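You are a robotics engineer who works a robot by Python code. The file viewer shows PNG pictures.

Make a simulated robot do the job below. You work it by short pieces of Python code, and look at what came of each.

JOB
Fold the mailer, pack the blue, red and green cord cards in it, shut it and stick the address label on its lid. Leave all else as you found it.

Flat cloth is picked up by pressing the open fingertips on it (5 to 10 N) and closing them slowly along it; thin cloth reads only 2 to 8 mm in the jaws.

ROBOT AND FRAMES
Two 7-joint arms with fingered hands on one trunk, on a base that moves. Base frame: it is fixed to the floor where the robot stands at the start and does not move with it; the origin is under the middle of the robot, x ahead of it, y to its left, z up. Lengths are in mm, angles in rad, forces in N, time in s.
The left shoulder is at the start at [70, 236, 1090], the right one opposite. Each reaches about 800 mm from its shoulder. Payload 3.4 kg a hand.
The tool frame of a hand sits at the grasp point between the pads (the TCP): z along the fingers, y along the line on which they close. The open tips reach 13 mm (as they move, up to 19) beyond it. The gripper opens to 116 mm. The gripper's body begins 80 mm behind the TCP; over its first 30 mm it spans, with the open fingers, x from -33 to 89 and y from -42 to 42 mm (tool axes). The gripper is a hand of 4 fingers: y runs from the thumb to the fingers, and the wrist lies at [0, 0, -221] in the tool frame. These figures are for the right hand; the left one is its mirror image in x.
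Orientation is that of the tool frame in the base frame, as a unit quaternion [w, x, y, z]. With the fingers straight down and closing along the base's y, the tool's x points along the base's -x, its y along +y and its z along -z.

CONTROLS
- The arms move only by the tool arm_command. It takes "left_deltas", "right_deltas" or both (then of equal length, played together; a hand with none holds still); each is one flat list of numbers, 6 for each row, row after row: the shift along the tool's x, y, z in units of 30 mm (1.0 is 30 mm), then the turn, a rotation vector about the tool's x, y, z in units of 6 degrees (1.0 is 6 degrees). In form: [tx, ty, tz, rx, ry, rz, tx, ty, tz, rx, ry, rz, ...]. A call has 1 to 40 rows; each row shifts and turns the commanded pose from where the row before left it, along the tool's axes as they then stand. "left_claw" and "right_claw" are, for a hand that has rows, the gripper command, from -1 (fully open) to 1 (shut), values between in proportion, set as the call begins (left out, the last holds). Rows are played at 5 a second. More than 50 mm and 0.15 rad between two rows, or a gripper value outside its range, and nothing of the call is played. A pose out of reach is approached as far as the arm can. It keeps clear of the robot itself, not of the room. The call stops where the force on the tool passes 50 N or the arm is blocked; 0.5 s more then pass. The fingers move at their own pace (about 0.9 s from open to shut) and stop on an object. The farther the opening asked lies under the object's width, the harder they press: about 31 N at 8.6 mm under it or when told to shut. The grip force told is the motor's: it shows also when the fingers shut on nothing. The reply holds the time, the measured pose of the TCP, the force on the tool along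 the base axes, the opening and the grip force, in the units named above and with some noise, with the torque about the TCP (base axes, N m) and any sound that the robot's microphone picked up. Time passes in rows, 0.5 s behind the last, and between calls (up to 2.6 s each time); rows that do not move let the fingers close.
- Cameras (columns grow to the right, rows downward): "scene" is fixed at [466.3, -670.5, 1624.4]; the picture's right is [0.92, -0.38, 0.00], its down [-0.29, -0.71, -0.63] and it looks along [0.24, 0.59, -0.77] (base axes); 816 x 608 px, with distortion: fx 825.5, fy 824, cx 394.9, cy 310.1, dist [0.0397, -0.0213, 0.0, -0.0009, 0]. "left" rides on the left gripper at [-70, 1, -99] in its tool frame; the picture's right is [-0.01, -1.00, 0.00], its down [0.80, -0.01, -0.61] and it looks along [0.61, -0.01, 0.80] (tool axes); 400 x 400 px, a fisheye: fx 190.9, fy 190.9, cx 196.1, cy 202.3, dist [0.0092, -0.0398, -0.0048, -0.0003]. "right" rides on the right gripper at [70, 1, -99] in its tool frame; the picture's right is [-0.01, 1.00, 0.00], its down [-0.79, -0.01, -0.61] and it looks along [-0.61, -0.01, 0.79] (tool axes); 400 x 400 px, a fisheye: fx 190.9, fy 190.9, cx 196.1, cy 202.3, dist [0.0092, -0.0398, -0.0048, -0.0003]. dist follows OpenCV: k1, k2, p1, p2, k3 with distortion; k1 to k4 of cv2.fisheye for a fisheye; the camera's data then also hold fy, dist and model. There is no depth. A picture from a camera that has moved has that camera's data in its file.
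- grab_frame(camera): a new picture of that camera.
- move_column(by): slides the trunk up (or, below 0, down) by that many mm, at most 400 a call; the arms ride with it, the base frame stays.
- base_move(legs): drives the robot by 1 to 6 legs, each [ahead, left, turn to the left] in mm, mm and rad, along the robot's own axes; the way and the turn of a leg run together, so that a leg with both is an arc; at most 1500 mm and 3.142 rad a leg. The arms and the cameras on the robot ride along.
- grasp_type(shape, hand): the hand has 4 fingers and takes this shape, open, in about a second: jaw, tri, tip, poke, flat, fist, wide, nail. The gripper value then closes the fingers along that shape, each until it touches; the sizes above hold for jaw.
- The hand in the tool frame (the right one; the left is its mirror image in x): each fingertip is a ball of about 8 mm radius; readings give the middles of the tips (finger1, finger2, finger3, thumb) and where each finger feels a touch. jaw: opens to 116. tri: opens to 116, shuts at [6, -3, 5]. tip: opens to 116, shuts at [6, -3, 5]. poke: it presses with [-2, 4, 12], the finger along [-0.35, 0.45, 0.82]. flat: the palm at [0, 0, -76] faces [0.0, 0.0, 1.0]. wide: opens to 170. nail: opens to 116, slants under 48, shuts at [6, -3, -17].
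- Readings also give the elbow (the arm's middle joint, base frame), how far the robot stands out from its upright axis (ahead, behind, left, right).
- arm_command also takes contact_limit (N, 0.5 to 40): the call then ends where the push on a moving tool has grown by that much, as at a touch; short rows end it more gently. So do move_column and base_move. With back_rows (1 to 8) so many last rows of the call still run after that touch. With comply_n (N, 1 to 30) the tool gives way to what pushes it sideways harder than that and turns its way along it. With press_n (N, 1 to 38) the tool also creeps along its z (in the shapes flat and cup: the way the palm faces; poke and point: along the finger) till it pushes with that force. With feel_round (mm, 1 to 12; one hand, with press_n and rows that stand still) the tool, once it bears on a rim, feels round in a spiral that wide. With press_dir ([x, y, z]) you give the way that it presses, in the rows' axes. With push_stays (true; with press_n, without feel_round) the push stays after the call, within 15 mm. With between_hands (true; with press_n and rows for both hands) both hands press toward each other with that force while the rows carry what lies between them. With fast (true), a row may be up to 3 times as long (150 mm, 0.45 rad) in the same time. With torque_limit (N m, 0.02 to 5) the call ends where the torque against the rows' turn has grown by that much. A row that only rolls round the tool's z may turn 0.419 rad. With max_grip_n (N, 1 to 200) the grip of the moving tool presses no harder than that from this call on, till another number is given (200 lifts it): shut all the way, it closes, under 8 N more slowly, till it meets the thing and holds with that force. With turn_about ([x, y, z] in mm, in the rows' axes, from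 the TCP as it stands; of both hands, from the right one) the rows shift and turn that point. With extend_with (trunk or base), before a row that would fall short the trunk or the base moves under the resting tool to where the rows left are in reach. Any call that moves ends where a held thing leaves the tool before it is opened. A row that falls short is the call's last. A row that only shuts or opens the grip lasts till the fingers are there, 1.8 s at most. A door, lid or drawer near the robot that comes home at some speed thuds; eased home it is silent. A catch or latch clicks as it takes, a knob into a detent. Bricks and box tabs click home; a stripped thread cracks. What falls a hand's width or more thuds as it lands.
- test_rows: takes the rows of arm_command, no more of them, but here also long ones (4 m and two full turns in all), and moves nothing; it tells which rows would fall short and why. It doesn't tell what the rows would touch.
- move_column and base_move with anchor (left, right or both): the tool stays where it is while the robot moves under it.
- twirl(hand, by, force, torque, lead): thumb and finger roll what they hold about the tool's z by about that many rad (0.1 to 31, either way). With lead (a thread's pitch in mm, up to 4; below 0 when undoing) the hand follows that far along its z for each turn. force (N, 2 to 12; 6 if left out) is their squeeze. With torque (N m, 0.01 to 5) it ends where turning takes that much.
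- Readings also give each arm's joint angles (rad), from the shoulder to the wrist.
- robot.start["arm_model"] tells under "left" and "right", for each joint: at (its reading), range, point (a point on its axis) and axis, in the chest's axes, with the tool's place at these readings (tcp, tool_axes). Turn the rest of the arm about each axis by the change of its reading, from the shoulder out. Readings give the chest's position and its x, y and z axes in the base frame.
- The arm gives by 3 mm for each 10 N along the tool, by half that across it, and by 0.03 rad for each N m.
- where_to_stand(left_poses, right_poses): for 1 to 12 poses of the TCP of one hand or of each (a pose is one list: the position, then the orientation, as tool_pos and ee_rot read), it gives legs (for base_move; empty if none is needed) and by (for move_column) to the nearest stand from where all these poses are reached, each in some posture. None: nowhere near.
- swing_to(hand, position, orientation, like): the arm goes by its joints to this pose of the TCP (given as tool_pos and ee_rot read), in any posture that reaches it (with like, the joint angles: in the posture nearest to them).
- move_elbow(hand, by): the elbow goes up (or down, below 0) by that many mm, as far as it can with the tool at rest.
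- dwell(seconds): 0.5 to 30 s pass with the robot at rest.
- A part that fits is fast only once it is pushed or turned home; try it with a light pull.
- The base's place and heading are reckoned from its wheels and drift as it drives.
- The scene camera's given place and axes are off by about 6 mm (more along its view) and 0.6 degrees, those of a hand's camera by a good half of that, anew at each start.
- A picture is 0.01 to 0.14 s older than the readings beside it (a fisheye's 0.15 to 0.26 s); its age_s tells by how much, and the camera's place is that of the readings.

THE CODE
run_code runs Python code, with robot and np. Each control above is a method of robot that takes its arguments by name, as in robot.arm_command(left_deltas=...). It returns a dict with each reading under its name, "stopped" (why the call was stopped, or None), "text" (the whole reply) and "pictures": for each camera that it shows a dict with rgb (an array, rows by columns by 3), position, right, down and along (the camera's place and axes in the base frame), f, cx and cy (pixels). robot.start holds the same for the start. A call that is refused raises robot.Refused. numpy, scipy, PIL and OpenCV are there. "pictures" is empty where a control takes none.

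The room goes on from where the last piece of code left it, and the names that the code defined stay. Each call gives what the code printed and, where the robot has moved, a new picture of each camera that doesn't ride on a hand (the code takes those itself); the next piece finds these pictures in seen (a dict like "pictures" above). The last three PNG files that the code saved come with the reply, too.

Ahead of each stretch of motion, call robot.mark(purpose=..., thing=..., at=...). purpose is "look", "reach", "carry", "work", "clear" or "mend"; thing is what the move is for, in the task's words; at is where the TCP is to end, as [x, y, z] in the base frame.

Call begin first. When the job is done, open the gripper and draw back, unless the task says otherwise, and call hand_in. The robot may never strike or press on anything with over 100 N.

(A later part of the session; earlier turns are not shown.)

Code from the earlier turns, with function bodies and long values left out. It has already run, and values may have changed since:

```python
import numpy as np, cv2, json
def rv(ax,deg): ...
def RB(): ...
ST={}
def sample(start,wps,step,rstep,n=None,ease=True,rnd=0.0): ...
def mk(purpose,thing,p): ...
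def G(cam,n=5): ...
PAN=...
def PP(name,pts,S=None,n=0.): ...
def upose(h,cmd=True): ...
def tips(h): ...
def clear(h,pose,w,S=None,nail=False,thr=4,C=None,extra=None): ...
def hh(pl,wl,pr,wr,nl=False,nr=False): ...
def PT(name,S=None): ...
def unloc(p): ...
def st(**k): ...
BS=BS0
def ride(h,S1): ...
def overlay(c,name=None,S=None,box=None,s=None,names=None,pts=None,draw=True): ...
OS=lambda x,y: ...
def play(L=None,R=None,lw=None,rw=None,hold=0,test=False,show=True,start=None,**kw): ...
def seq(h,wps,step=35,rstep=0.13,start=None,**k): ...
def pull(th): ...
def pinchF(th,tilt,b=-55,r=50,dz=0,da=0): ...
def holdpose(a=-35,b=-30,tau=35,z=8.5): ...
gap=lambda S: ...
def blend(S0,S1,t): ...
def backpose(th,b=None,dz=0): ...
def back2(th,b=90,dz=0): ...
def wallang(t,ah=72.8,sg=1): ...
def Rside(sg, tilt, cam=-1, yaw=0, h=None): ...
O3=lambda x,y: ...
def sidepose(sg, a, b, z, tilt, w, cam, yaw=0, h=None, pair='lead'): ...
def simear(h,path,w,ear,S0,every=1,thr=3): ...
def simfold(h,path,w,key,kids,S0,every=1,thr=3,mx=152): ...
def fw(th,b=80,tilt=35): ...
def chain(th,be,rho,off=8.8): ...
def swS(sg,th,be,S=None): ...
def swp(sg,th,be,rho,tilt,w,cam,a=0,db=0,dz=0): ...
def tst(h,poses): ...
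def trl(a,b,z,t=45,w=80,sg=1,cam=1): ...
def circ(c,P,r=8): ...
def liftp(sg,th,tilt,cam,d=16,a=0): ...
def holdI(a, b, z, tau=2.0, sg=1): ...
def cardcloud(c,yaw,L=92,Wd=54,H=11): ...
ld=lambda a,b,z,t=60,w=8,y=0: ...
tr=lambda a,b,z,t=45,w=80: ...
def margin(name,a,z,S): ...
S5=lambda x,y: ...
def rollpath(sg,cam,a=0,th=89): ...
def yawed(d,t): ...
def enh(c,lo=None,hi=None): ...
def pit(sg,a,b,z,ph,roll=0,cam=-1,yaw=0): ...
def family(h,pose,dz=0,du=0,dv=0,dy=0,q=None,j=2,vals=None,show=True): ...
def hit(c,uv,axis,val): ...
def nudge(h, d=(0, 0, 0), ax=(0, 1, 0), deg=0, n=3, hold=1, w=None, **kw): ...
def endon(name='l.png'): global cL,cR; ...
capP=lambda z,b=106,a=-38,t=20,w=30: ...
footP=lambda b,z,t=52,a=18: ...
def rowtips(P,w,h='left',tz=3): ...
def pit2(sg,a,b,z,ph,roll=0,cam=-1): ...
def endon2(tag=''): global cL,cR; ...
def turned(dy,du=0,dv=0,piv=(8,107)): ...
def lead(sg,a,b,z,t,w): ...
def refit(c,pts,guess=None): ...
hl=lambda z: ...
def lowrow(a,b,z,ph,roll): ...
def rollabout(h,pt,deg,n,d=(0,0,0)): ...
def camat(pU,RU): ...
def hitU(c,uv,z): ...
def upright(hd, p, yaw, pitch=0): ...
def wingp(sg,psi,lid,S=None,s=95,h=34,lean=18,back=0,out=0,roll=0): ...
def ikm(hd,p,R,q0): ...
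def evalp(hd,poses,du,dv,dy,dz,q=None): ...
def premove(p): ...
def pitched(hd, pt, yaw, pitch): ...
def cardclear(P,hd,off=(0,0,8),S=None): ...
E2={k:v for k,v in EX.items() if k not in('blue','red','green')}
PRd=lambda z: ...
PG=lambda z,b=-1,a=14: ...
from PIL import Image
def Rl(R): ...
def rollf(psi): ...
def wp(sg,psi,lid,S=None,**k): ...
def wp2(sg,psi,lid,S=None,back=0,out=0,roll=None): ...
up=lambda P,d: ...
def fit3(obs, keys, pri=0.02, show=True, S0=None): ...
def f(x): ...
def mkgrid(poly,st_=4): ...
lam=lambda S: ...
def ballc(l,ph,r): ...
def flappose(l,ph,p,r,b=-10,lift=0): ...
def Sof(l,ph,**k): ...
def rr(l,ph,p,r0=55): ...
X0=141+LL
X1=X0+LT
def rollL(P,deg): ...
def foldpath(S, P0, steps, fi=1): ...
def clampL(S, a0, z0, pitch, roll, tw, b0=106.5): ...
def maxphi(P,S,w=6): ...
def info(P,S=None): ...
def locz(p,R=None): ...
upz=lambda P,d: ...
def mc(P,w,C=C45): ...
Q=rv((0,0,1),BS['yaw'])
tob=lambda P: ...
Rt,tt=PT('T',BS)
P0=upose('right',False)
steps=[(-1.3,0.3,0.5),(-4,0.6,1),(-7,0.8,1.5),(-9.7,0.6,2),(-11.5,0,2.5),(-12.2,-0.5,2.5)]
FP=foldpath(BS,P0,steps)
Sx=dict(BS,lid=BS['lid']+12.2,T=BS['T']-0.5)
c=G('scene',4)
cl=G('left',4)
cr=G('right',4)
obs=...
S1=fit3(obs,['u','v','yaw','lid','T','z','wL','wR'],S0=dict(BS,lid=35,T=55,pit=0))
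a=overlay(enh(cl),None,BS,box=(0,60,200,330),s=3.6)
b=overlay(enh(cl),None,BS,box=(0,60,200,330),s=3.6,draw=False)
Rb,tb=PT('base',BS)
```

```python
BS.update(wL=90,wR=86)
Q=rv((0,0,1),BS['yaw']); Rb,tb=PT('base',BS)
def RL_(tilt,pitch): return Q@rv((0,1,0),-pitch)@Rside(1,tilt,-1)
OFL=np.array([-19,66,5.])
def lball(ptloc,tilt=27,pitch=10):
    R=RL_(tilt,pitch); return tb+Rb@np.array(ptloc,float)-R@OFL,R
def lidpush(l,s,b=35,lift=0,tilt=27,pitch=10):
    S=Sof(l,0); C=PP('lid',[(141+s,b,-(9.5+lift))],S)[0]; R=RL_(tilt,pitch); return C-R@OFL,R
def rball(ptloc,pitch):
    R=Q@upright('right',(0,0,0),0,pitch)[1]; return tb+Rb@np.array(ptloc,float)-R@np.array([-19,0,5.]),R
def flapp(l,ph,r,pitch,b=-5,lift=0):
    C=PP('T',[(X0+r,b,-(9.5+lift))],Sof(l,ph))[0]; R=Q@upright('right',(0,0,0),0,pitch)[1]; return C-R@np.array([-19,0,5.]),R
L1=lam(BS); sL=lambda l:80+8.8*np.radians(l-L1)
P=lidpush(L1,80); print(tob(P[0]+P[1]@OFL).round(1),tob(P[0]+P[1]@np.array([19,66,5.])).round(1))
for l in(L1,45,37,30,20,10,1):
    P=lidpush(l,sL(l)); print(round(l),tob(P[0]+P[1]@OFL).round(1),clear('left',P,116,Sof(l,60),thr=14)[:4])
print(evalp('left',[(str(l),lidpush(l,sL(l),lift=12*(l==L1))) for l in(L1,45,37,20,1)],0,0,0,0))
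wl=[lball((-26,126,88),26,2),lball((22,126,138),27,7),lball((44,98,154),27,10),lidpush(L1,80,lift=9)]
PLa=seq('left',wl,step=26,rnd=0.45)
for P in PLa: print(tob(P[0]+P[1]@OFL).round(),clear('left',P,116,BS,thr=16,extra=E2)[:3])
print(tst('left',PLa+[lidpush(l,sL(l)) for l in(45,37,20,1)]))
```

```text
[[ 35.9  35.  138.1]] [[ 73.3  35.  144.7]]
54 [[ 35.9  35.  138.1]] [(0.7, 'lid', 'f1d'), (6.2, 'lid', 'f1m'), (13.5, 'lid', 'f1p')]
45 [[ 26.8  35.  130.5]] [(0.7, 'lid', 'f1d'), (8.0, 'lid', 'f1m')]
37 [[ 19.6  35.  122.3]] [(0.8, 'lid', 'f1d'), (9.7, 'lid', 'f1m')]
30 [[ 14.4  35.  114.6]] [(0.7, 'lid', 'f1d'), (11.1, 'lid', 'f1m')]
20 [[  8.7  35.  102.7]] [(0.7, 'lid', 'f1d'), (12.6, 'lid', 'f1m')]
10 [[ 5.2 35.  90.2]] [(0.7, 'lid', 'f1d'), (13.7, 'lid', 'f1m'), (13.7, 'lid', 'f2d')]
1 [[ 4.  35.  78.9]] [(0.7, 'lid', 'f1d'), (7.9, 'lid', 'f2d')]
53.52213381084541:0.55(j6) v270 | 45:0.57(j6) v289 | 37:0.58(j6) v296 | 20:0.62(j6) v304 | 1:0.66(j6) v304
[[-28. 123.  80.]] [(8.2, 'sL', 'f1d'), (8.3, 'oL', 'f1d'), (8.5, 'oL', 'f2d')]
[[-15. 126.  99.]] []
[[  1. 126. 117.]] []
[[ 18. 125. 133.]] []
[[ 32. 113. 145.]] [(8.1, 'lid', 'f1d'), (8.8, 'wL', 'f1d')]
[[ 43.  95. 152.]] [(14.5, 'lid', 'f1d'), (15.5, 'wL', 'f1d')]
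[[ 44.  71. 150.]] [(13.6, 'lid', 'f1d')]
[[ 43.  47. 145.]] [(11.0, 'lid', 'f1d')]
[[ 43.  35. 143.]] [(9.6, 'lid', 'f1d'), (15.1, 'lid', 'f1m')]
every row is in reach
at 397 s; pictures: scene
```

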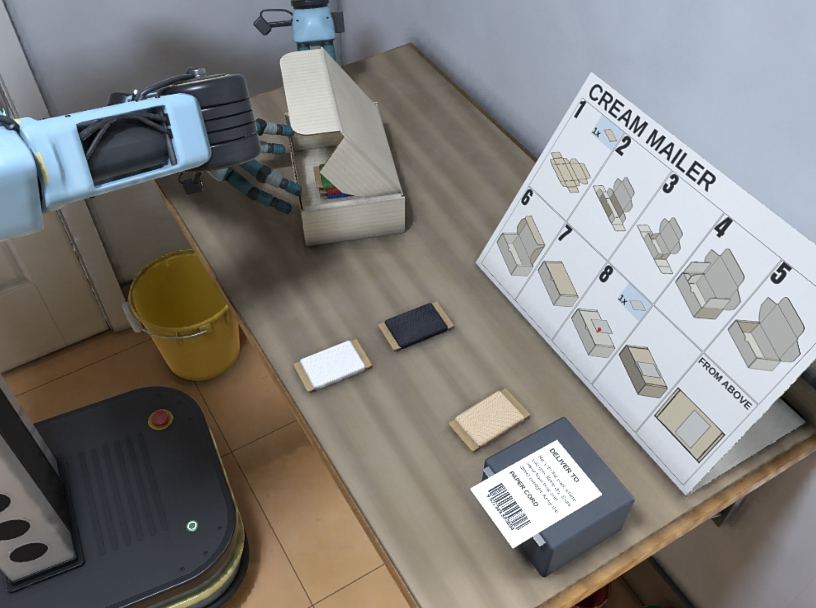

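```python
wl=[lball((-24,127,88),26,2),lball((24,130,138),27,7),lball((49,102,158),27,10),lidpush(L1,80,lift=9)]
PLa=seq('left',wl,step=26,rnd=0.45)
lams=[L1,50,46,42,38.5,36.5]
PL=PLa+[lidpush(l,sL(l)) for l in lams]; LS=[L1]*len(PLa)+lams
HOV=flapp(37.5,50,54,30,lift=11)
wr=[rball((-88,-10,88),60),rball((-120,-8,135),48),rball((-122,-6,172),36),rball((-104,-5,176),31),HOV]
PR,need=sample(upose('right'),wr,26,0.13,n=len(PL),rnd=0.5); print(need,len(PL))
for a_,b_,l in zip(PL,PR,LS):
    S=Sof(l,50); print(round(l),tob(b_[0]+b_[1]@np.array([-19,0,5.])).round(),clear('right',b_,116,S,thr=18,extra=E2)[:2],clear('left',a_,116,S,thr=12)[:1],hh(a_,116,b_,116))
r=play(L=PL,R=PR,test=True)
```

```text
8 15
54 [[-76. -10.  79.]] [(3.4, 'F', 'f2d'), (4.6, 'F', 'f3d')] [(8.8, 'oL', 'f1d')] (66.8, 'f2d')
54 [[-85. -10.  86.]] [(13.3, 'F', 'f2d'), (13.8, 'F', 'f3d')] [] (86.2, 'f2d')
54 [[-92. -10.  94.]] [] [] (107.0, 'f2d')
54 [[-98.  -9. 103.]] [] [] (127.3, 'f2d')
54 [[-104.   -9.  111.]] [] [] (140.8, 'f2d')
54 [[-110.   -9.  120.]] [] [] (150.1, 'f2d')
54 [[-115.   -8.  129.]] [] [] (147.9, 'f2d')
54 [[-119.   -8.  138.]] [] [] (128.5, 'f2d')
54 [[-121.   -7.  147.]] [] [(9.6, 'lid', 'f1d')] (115.7, 'f2d')
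54 [[-121.   -7.  157.]] [] [(0.7, 'lid', 'f1d')] (105.5, 'f2d')
50 [[-120.   -6.  166.]] [] [(0.7, 'lid', 'f1d')] (98.7, 'f2d')
46 [[-115.   -6.  172.]] [] [(0.7, 'lid', 'f1d')] (90.1, 'f2d')
42 [[-106.   -5.  172.]] [(13.6, 'T', 'f2d'), (13.6, 'T', 'f3d')] [(0.8, 'lid', 'f1d')] (81.5, 'f2d')
38 [[-98.  -5. 168.]] [(14.3, 'T', 'f2d'), (14.3, 'T', 'f3d')] [(0.8, 'lid', 'f1d')] (75.0, 'f2d')
36 [[-94.  -5. 163.]] [(14.1, 'T', 'f2d'), (14.1, 'T', 'f3d')] [(0.8, 'lid', 'f1d')] (72.8, 'f2d')
15 rows: ['every row is in reach', 'left fingertips at the last pose, as now bent (base frame): [[783.0, 284.0, 887.0], [820.0, 276.0, 894.0], [855.0, 389.0, 834.0], [818.0, 397.0, 828.0]]', 'right fingertips at the last pose, as now bent (base frame): [[644.0, 341.0, 909.0], [677.0, 334.0, 928.0], [650.0, 205.0, 928.0], [618.0, 211.0, 909.0]]']
at 397 s; pictures: scene
```

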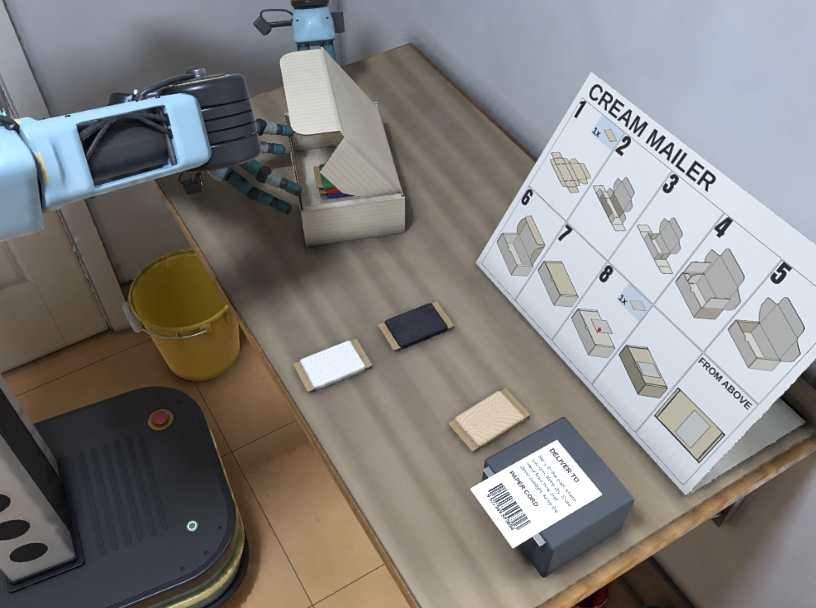

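```python
HOV=flapp(37.5,50,54,30,lift=15)
wr=[rball((-88,-10,88),60),rball((-122,-8,137),48),rball((-124,-6,176),36),rball((-106,-5,180),31),HOV]
PR,need=sample(upose('right'),wr,26,0.13,n=len(PL),rnd=0.5)
mk('mend','mailer lid',PL[-1][0])
play(L=PL,R=PR,hold=2)
for h in('left','right'): print(h,(Q.T@RB().T@np.array(ST[h+'_mean force'])).round(2),ST[h+'_torque'])
Sx=Sof(38,50)
c=G('scene',4); cl=G('left',4); cr=G('right',4)
overlay(c,'/tmp/o1.png',Sx,box=(262,25,440,255),s=4.5)
a=overlay(enh(cl),None,Sx,box=(0,30,370,370),s=2.3); b=overlay(enh(cr),None,Sx,box=(30,30,370,370),s=2.3)
Image.fromarray(np.hstack([a,b])).save('/tmp/o2.png')
print(tob(tips('left')).round(1).tolist(),tob(tips('right')).round(1).tolist())
```

```text
t 400.6 stopped: None
  left U [149.7  49.4 103.1] z [-0.01 -0.48 -0.88] y [-0.37 -0.81  0.45] F [ 1.8 -0.4  2.2] w 115.9 g 0.1 elb [-122.  297.  279.]
  right U [-32.2   8.6 162.2] z [ 0.48 -0.17 -0.86] y [0.33 0.94 0.  ] F [-0.4  0.1  0.6] w 115.7 g 0.2 elb [-135. -256.  393.]
  | left_mean force: [1.08, -0.6, 2.61]
  | left_touch: [[-24.2, 66.2, 7.2], -, -, -]
  | right_mean force: [0.13, 0.47, -0.27]
  | left joints allow a turn about the tool's z of: [4.712, -1.222]
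  | right joints allow a turn about the tool's z of: [2.793, -3.491]
left [ 1.18 -0.36  2.61] [-0.15, 0.13, 0.13]
right [ 0.03  0.49 -0.27] [0.0, -0.02, -0.01]
[[19.4, 32.7, 125.2], [56.1, 32.6, 130.9], [66.7, 150.9, 70.3], [28.9, 151.0, 63.6]] [[-130.3, 61.2, 146.8], [-97.6, 61.3, 165.2], [-96.3, -71.5, 165.2], [-129.3, -71.1, 146.6]]
at 401 s; pictures: scene, o1.png, o2.png
```

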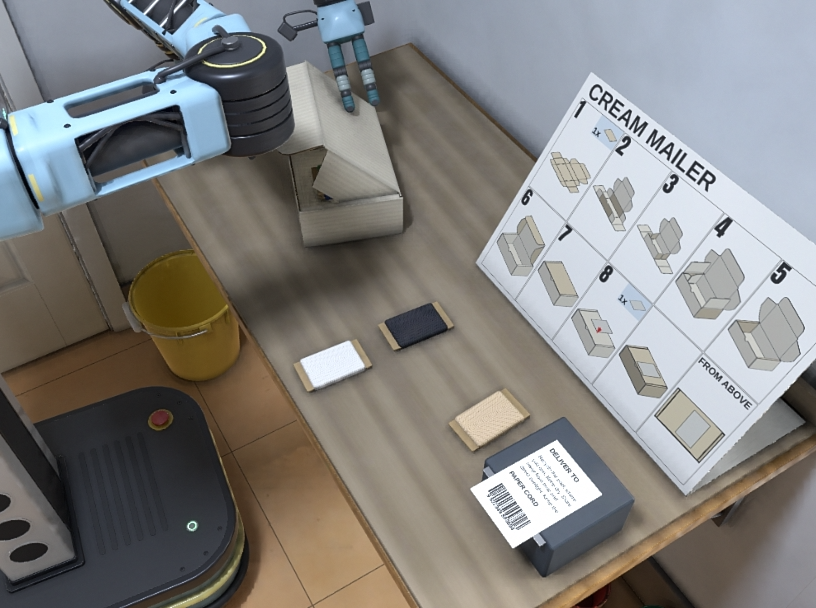

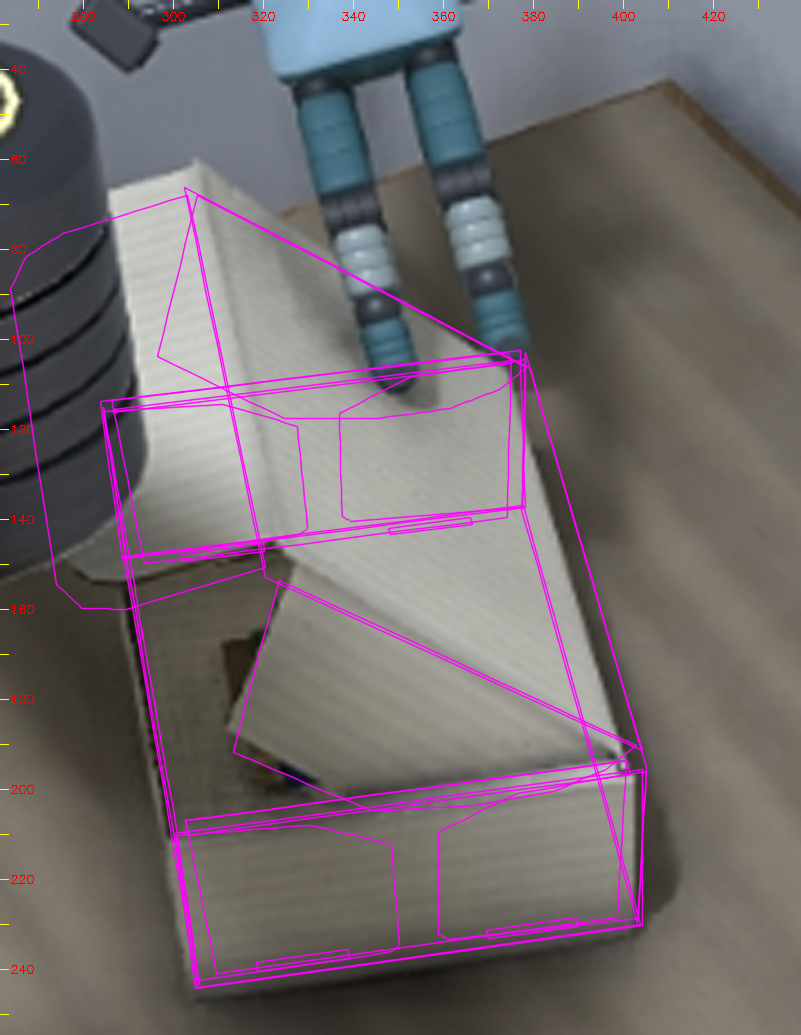

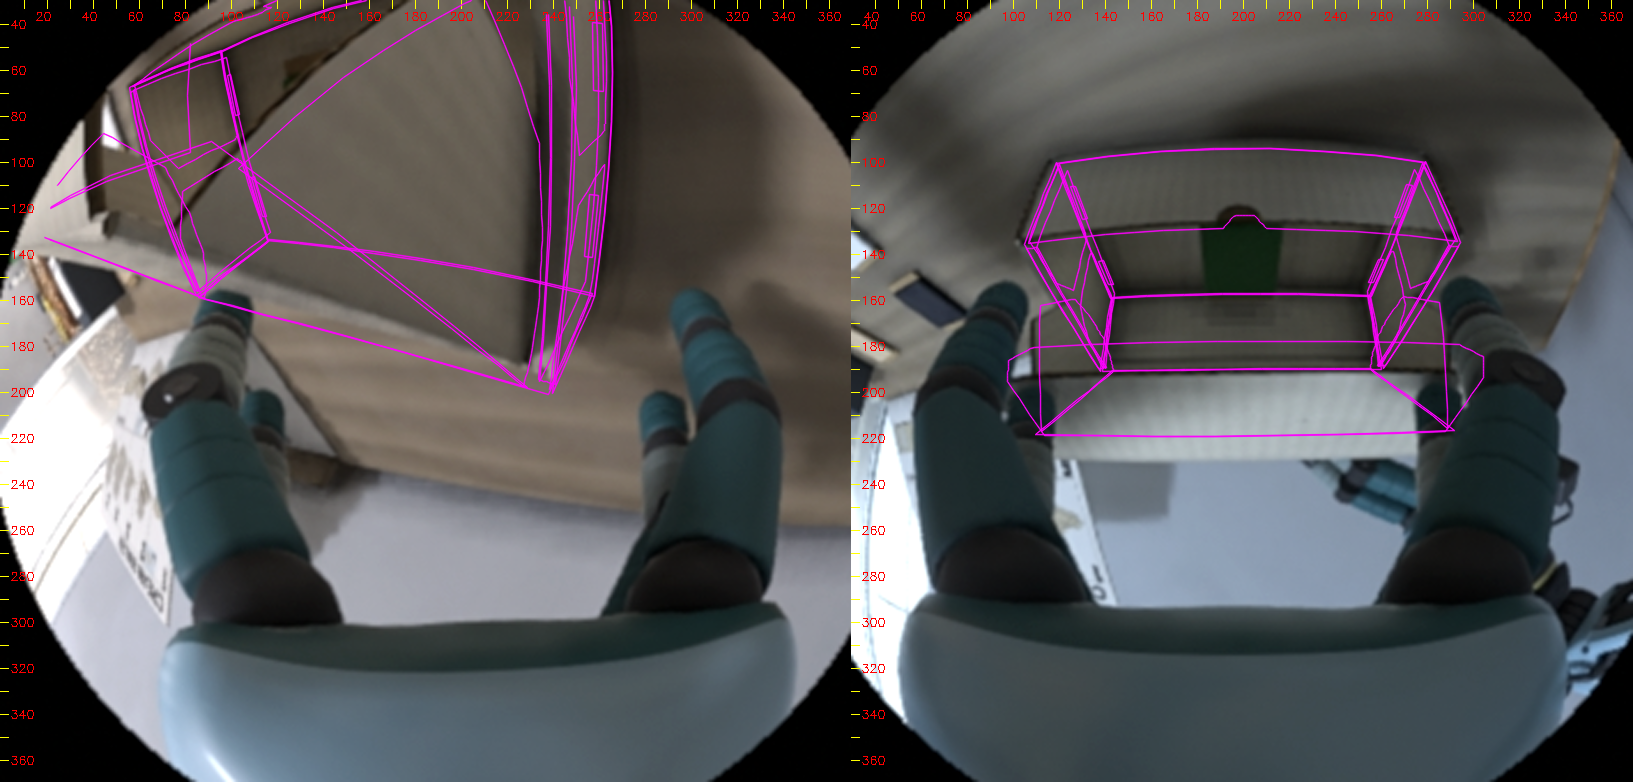

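```python
obs=[(c,(304.5,246),'base',(-74,-111.7,0)),(c,(402.5,232),'base',(74,-111.7,0)),(c,(402.5,197),'base',(73.5,-111.7,68)),(c,(299,210),'base',(-73.5,-111,68)),
 (c,(325,147),'lid',(X0,-100,-1.1)),(c,(312,187),'wR',(257,-159.5,0)),(c,(286,154),'T',(X1-19.5,-95.5,0)),(c,(305.5,60),'lid',(X0,100,-1.1)),
 (cr,(117,99),'base',(-74,-111,0)),(cr,(280,98),'base',(-74,111,0)),(cr,(102,133.5),'base',(-73.5,-111.7,68)),(cr,(294,132.5),'base',(-73.5,111.7,68)),(cr,(198,118.5),'base',(-74,0,57)),(cr,(199,190.5),'T',(X1,0,0)),(cr,(199,229),'lid',(X0,0,-1))]
S1=fit3(obs,['u','v','yaw','lid','T','z'],S0=Sx)
BS.update(S1); print(lam(BS))
Q=rv((0,0,1),BS['yaw']); Rb,tb=PT('base',BS)
Rt,tt=PT('T',BS); print(((tips('right')-tt)@Rt-[X0,0,0]).round(1).tolist())
Rl_,tl_=PT('lid',BS); print(((tips('left')-tl_)@Rl_-[141,0,0]).round(1).tolist())
overlay(c,'/tmp/o1.png',BS,box=(262,25,440,255),s=4.5)
a=overlay(enh(cl),None,BS,box=(0,30,370,370),s=2.3); b=overlay(enh(cr),None,BS,box=(30,30,370,370),s=2.3)
Image.fromarray(np.hstack([a,b])).save('/tmp/o2.png')
```

```text
{'u': 74.9, 'v': -26.1, 'yaw': -19.5, 'lid': 50.2, 'T': 52.9, 'z': 2.1} [2.3 0.9 0.7 2.3 1.4 0.7 7.2 0.9 0.9 0.8 1.3 2.3 1.9 2.  1.4]
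42.259605560995126
[[98.9, 62.9, -0.9], [63.3, 63.0, -12.9], [62.4, -69.8, -12.7], [98.2, -69.4, -0.6]]
[[77.5, 34.1, -6.3], [54.2, 34.0, -35.2], [5.4, 152.2, 2.3], [28.9, 152.4, 32.7]]
at 401 s; pictures: o1.png, o2.png
```

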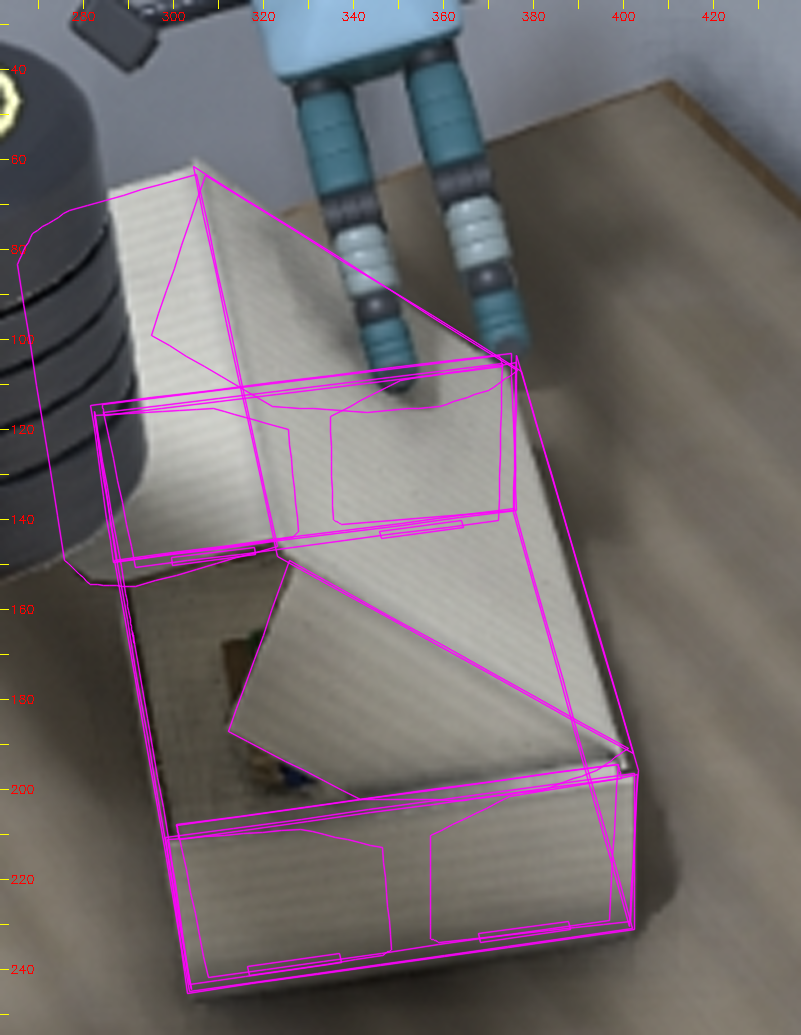

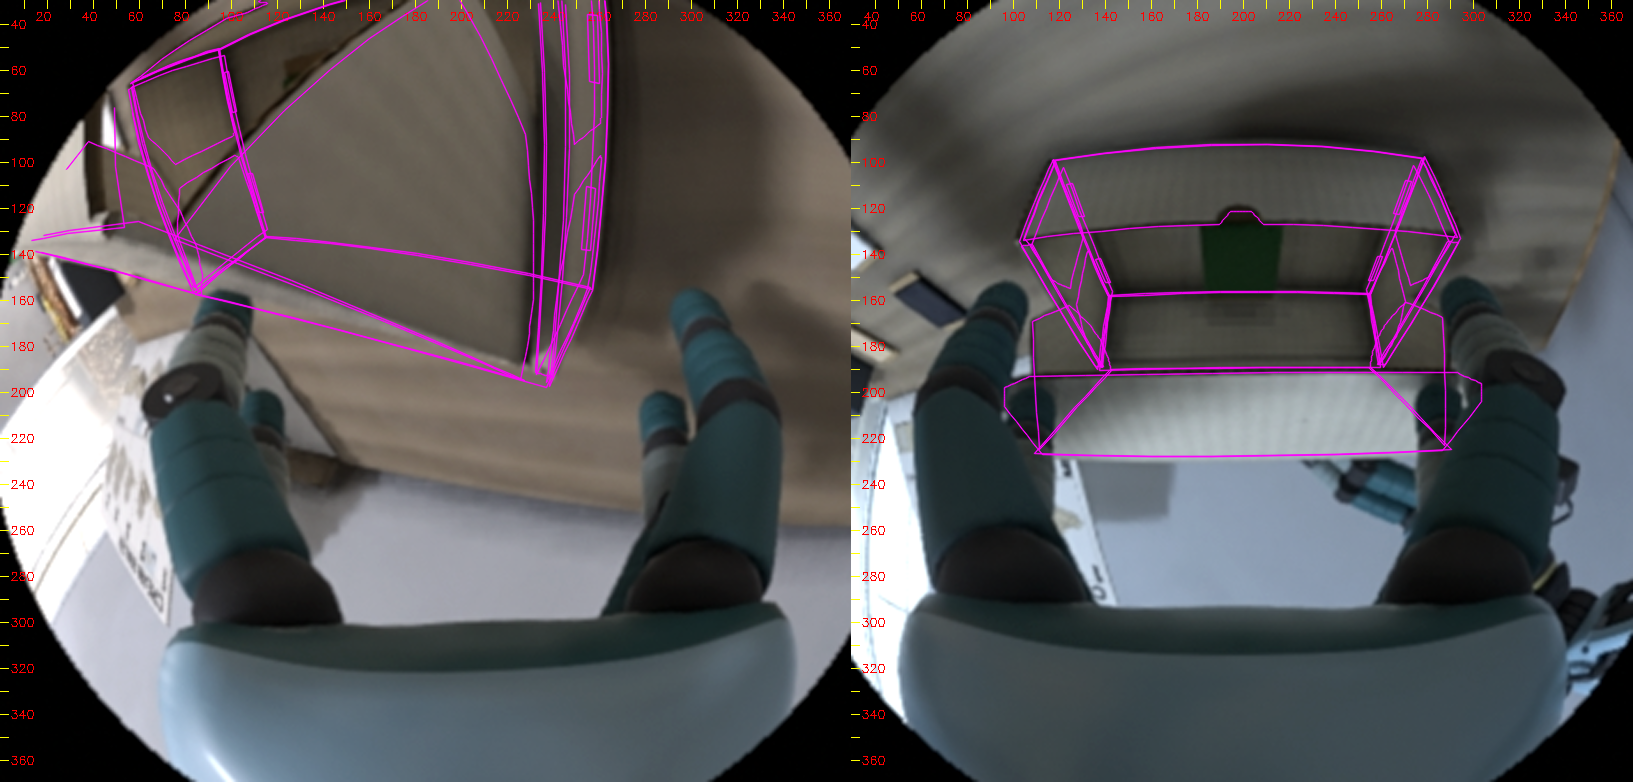

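```python
def lidrel(S,P0,dls,ds=None):
    p,R=P0; C=p+R@OFL; R0,t0=PT('lid',S); q=(C-t0)@R0; out=[]
    for i,dl in enumerate(dls):
        R2,t2=PT('lid',dict(S,lid=S['lid']-dl)); out.append((R2@(q+np.array([8.8*np.radians(dl)+(ds[i] if ds else 0),0,0]))+t2-R@OFL,R))
    return out
L2=lam(BS); pL=upose('left',False); P0=upose('right',False)
tab=[(41.6,53,60,30,4),(40.3,53,54.5,31,3),(39,57,52,32,0),(38,65,51,35,0),(37.2,73,50,38,0),(36.4,81,49,41,0),(35.6,89,48,44,0),(34.8,96,47,47,0),(34.1,102,46,49,0),(33.4,106,45.3,50,0),(33,108,45,50,0)]
PL=lidrel(BS,pL,[t[0]-L2 for t in tab])
PR=[flapp(l,ph,r,p,b=-3,lift=lf) for l,ph,r,p,lf in tab]
for t,a_,b_ in zip(tab,PL,PR):
    S=Sof(t[0],t[1]); print(t[:2],tob(b_[0]+b_[1]@np.array([-19,0,5.])).round(),tob(PP('T',[(X1,0)],S)).round(),clear('right',b_,116,S,thr=8)[:3],hh(a_,116,b_,116))
mk('work','mailer tuck flap',PR[-1][0])
play(L=PL,R=PR,hold=2,start={'left':pL,'right':P0})
for h in('left','right'): print(h,(Q.T@RB().T@np.array(ST[h+'_mean force'])).round(2),ST[h+'_torque'])
Sx=Sof(33,105)
c=G('scene',4); cl=G('left',4); cr=G('right',4)
overlay(c,'/tmp/o1.png',Sx,box=(275,60,410,250),s=6,draw=False)
overlay(enh(cl),'/tmp/o2.png',Sx,box=(0,0,300,230),s=3.6,draw=False); b=overlay(enh(cr),'/tmp/o3.png',Sx,box=(50,50,370,270),s=4,draw=False)
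```

```text
(41.6, 53) [[-92.  -3. 164.]] [[-92.   0. 150.]] [(4.7, 'T', 'f2d'), (4.7, 'T', 'f3d')] (71.7, 'f2d')
(40.3, 53) [[-89.  -3. 161.]] [[-94.  -0. 147.]] [(3.8, 'T', 'f2d'), (3.8, 'T', 'f3d')] (70.0, 'f2d')
(39, 57) [[-87.  -3. 151.]] [[-94.  -0. 138.]] [(0.7, 'T', 'f2d'), (0.7, 'T', 'f3d')] (70.8, 'f2d')
(38, 65) [[-86.  -3. 141.]] [[-92.   0. 127.]] [(0.8, 'T', 'f2d'), (0.8, 'T', 'f3d')] (72.7, 'f2d')
(37.2, 73) [[-84.  -3. 133.]] [[-88.  -0. 118.]] [(0.9, 'T', 'f2d'), (0.9, 'T', 'f3d')] (74.6, 'f2d')
(36.4, 81) [[-80.  -3. 125.]] [[-83.   0. 109.]] [(0.8, 'T', 'f2d'), (0.8, 'T', 'f3d')] (76.3, 'f2m')
(35.6, 89) [[-76.  -3. 118.]] [[-77.   0. 101.]] [(0.7, 'T', 'f2d'), (0.7, 'T', 'f3d')] (74.2, 'f2d')
(34.8, 96) [[-72.  -3. 113.]] [[-71.  -0.  95.]] [(0.8, 'T', 'f2d'), (0.8, 'T', 'f3d')] (70.8, 'f2d')
(34.1, 102) [[-68.  -3. 109.]] [[-66.  -0.  90.]] [(0.9, 'T', 'f2d'), (0.9, 'T', 'f3d')] (67.6, 'f2d')
(33.4, 106) [[-66.  -3. 106.]] [[-62.  -0.  87.]] [(0.8, 'T', 'f2d'), (0.8, 'T', 'f3d')] (65.4, 'f2d')
(33, 108) [[-65.  -3. 105.]] [[-60.  -0.  85.]] [(0.8, 'T', 'f2d'), (0.8, 'T', 'f3d')] (64.3, 'f2d')
t 403.9 stopped: None
  left U [144.1  52.3  93. ] z [-0.01 -0.48 -0.88] y [-0.37 -0.81  0.45] F [1.  0.8 3.4] w 115.9 g 0.1 elb [-124.  299.  274.]
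  right U [-2.4  0.7 98.6] z [ 0.73 -0.25 -0.64] y [0.33 0.94 0.  ] F [-2.8  1.2  0.6] w 115.7 g 0.0 elb [-135. -223.  367.]
  | left_mean force: [1.94, -0.39, 3.07]
  | left_touch: [[-23.0, 63.5, 9.2], -, -, -]
  | right_mean force: [-3.7, 0.45, 0.72]
  | right_touch: [-, [-21.6, 70.0, 10.8], [-20.5, -65.4, 11.4], -]
  | left joints allow a turn about the tool's z of: [4.712, -1.222]
  | right joints allow a turn about the tool's z of: [3.316, -2.269]
left [1.98 0.01 3.07] [-0.13, 0.16, 0.13]
right [-3.71 -0.31  0.72] [0.08, -0.07, 0.16]
at 404 s; pictures: scene, o1.png, o2.png, o3.png
```

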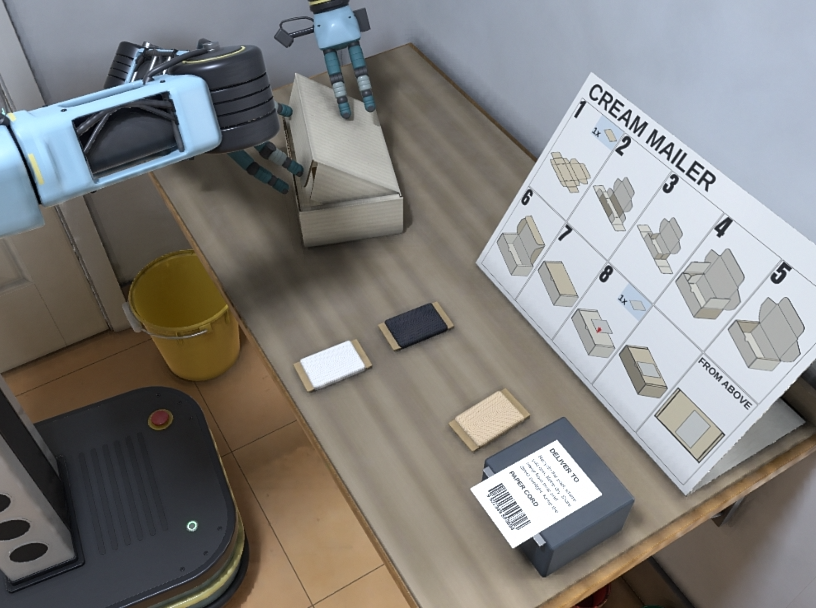

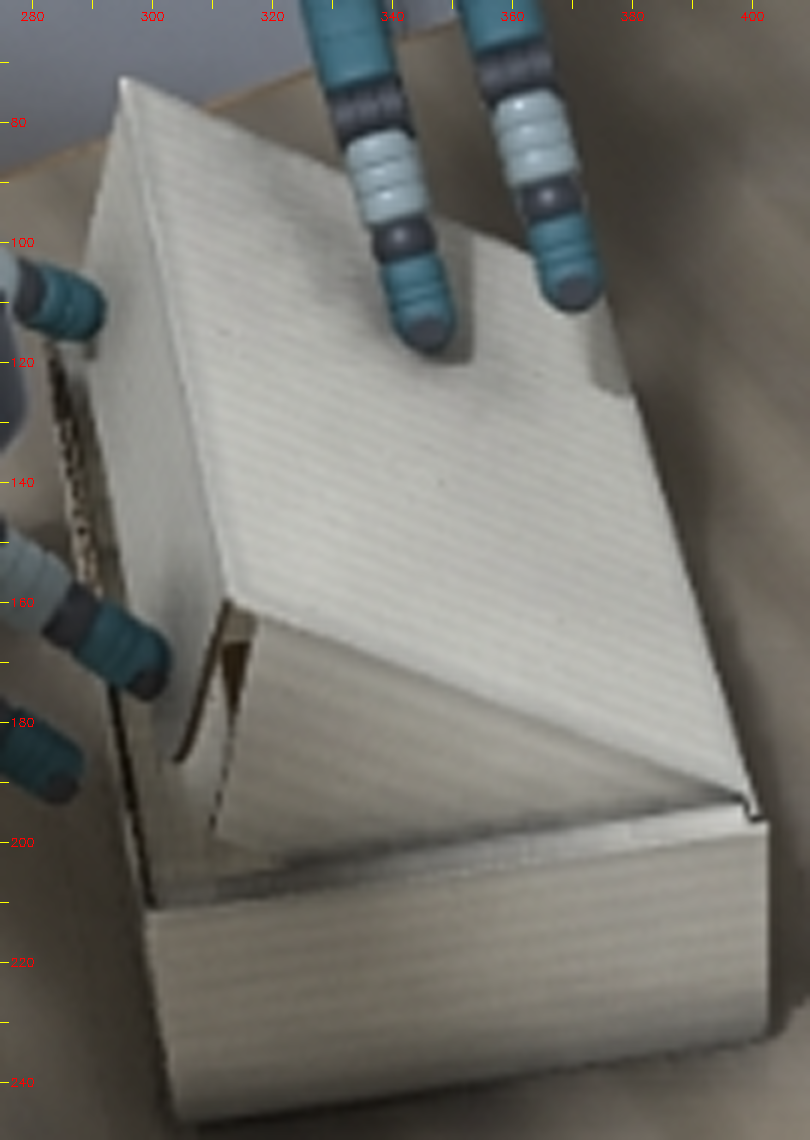

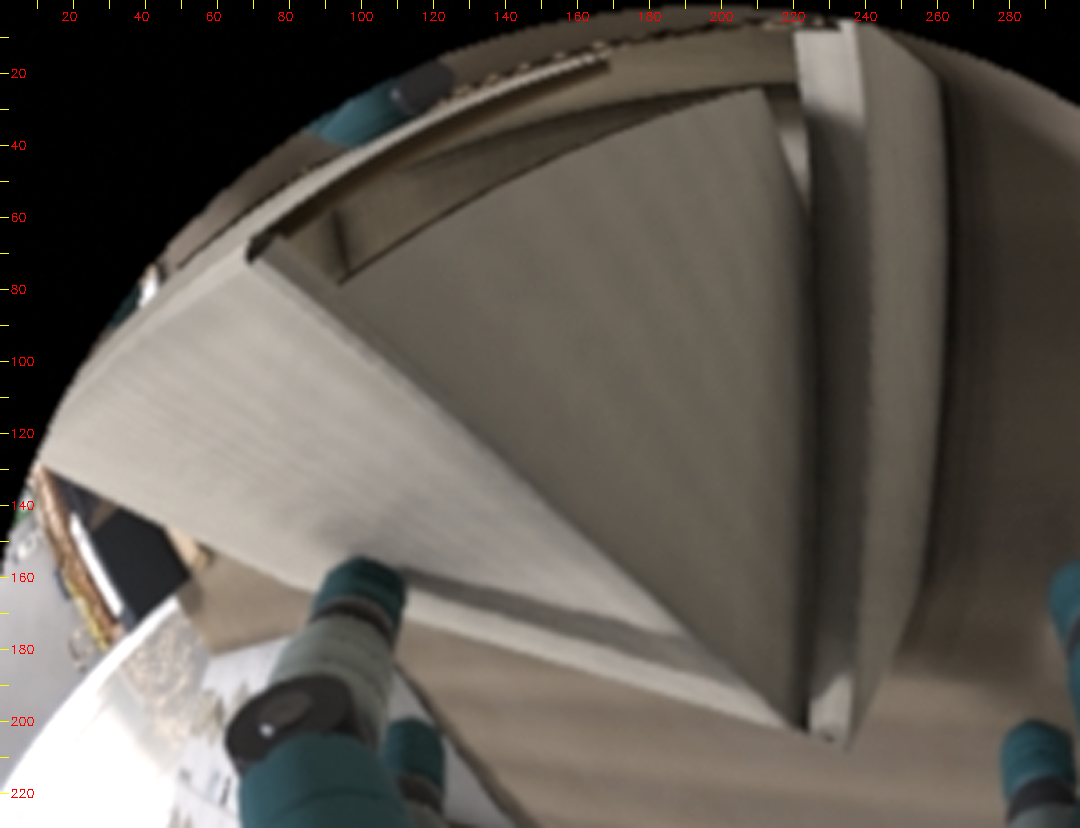

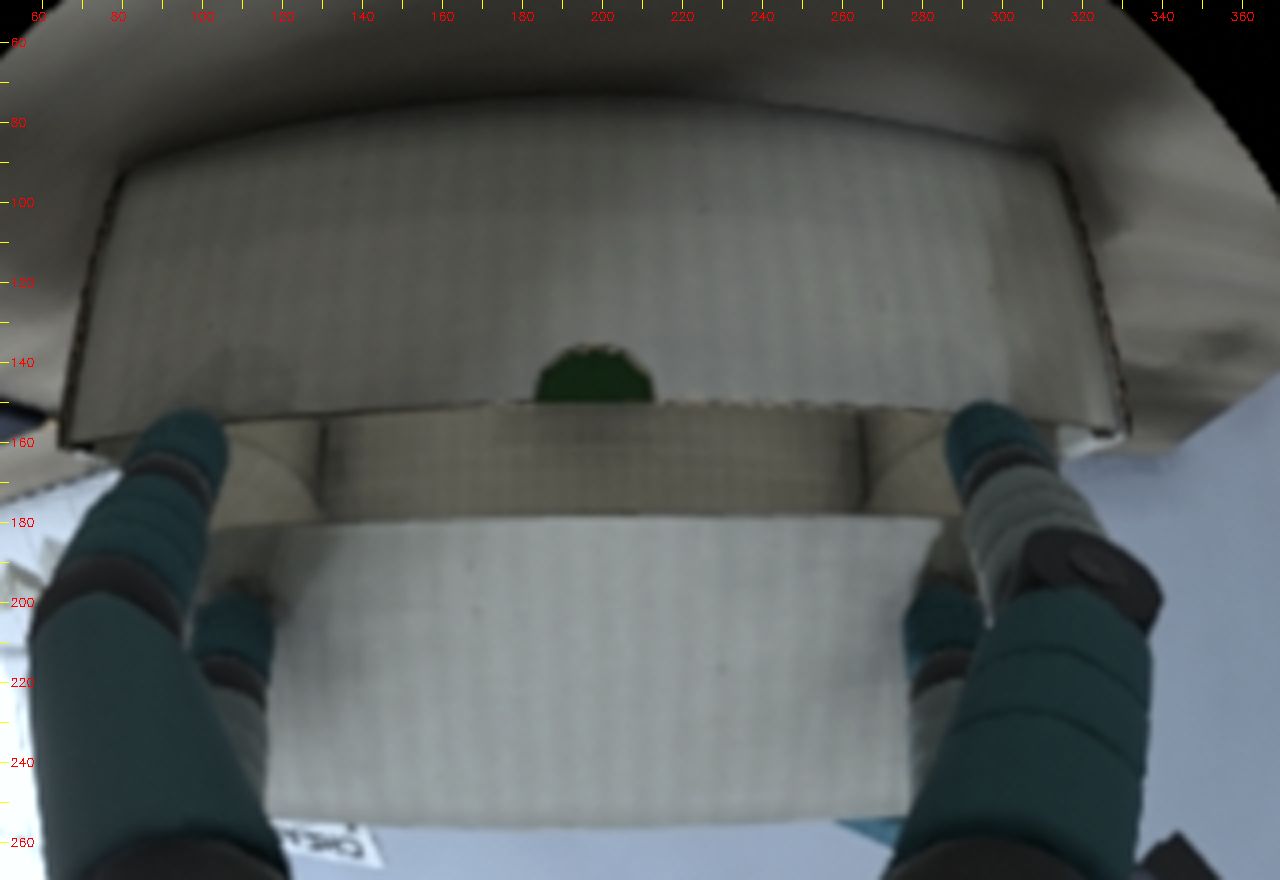

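```python
obs=[(c,(304,246),'base',(-74,-111.7,0)),(c,(402.5,232),'base',(74,-111.7,0)),(c,(402.5,196.5),'base',(73.5,-111.7,68)),(c,(298.5,211),'base',(-73.5,-111,68)),
 (c,(295,72.5),'lid',(X0,100,-1.1)),(c,(313.5,160.5),'lid',(X0,-100,-1.1)),(c,(309.5,198),'wR',(257,-159.5,0)),(c,(304.5,186.5),'T',(X1-7,-88,0)),
 (cl,(212,24),'wL',(257,159.5,0)),(cl,(237,4.5),'base',(-73.9,111,68)),(cl,(235,207),'base',(73.5,111.7,68)),(cl,(68.5,72),'lid',(X0,100,-1.1)),
 (cr,(79,92),'base',(-74,-111,0)),(cr,(314,90),'base',(-74,111,0)),(cr,(64,161),'base',(-73.5,-111.7,68)),(cr,(332,157),'base',(-73.5,111.7,68)),(cr,(198,136),'base',(-74,0,57)),(cr,(198,178.3),'T',(X1,0,0))]
S1=fit3(obs,['u','v','yaw','lid','T','z','pit'],S0=Sx)
BS.update(S1); Q=rv((0,0,1),BS['yaw']); Rb,tb=PT('base',BS)
print('lam',lam(BS),'tip',tob(PP('T',[(X1,0)],BS)).round(1),'tips',tob(tips('right')).round(1).tolist())
Rt,tt=PT('T',BS); print(((tips('right')-tt)@Rt-[X0,0,0]).round(1).tolist())
Rl_,tl_=PT('lid',BS); print(((tips('left')-tl_)@Rl_-[141,0,0]).round(1).tolist())
```

```text
{'u': 74.6, 'v': -25.1, 'yaw': -19.2, 'lid': 59.4, 'T': 107.1, 'z': 1.1, 'pit': 0.5} [1.7 1.5 0.8 1.4 0.3 1.4 2.  0.6 1.9 1.4 2.5 2.9 1.7 0.6 1.2 0.2 1.  0.3]
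lam 33.134360531048785 tip [[-60.9  -0.   86. ]] tips [[-89.3, 65.1, 80.3], [-63.8, 67.0, 108.1], [-64.1, -67.9, 108.3], [-89.0, -67.2, 79.9]]
[[75.8, 65.1, -25.8], [42.0, 67.0, -9.0], [41.9, -67.9, -9.3], [76.1, -67.2, -25.4]]
[[73.1, 35.2, -5.9], [45.8, 33.7, -32.5], [3.7, 151.9, 12.6], [32.0, 152.3, 38.5]]
at 404 s; pictures: none, as the robot has not moved
```

```python
L3=lam(BS); pL=upose('left',False); P0=upose('right',False)
dls=[-1.3,-4,-7,-10,-12.5,-14.5,-15.5]
PL=lidrel(BS,pL,dls)
PR=foldpath(BS,P0,[(-1.2,0,0),(-3.7,0,0),(-6.5,-0.3,0),(-9.2,-0.8,0),(-11.2,-1.8,0),(-12,-2.8,0),(-12,-3.2,0)])
for d,b_ in zip(dls,PR): print(round(L3+d,1),tob(b_[0]+b_[1]@np.array([-19,0,5.])).round(1),[x for x in clear('right',b_,116,Sof(L3+d,105),thr=8) if x[1]!='T'][:2])
mk('work','mailer lid',PL[-1][0])
play(L=PL,R=PR,hold=2,start={'left':pL,'right':P0})
for h in('left','right'): print(h,(Q.T@RB().T@np.array(ST[h+'_mean force'])).round(2),ST[h+'_torque'])
Sx=Sof(L3-15.5,102)
c=G('scene',4); cl=G('left',4); cr=G('right',4)
overlay(c,'/tmp/o1.png',Sx,box=(275,60,410,250),s=6,draw=False)
overlay(enh(cl),'/tmp/o2.png',Sx,box=(0,0,300,230),s=3.6,draw=False); b=overlay(enh(cr),'/tmp/o3.png',Sx,box=(50,50,370,290),s=4,draw=True)
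```

```text
31.8 [[-65.   -1.1 106.1]] []
29.1 [[-66.4  -1.1 100.3]] []
26.1 [[-68.   -1.1  93.7]] []
23.1 [[-69.3  -1.1  87.4]] []
20.6 [[-70.6  -1.1  82.7]] [(7.0, 'F', 'f3d'), (7.4, 'F', 'f2d')]
18.6 [[-71.4  -1.1  80.9]] [(5.0, 'F', 'f3d'), (5.5, 'F', 'f2d')]
17.6 [[-71.7  -1.1  80.9]] [(5.0, 'F', 'f3d'), (5.5, 'F', 'f2d')]
t 406.4 stopped: None
  left U [137.9  55.9  76.9] z [-0.01 -0.49 -0.87] y [-0.37 -0.81  0.46] F [ 1.6 -0.1  6.4] w 115.9 g 0.0 elb [-133.  306.  268.]
  right U [-9.9  0.8 68.7] z [ 0.72 -0.25 -0.64] y [ 0.33  0.94 -0.  ] F [-3.1  1.9 -0.7] w 115.7 g 0.1 elb [-141. -215.  348.]
  | left_mean force: [2.05, 0.83, 6.5]
  | left_touch: [[-20.7, 66.7, 8.4], -, -, -]
  | right_mean force: [-3.2, 1.32, -0.83]
  | right_touch: [-, [-22.8, 71.1, 9.6], -, -]
  | left joints allow a turn about the tool's z of: [4.712, -1.222]
  | right joints allow a turn about the tool's z of: [3.142, -1.92]
left [1.84 1.22 6.5 ] [-0.36, 0.29, 0.07]
right [-3.4   0.66 -0.83] [-0.06, 0.0, 0.2]
at 406 s; pictures: scene, o1.png, o2.png, o3.png
```

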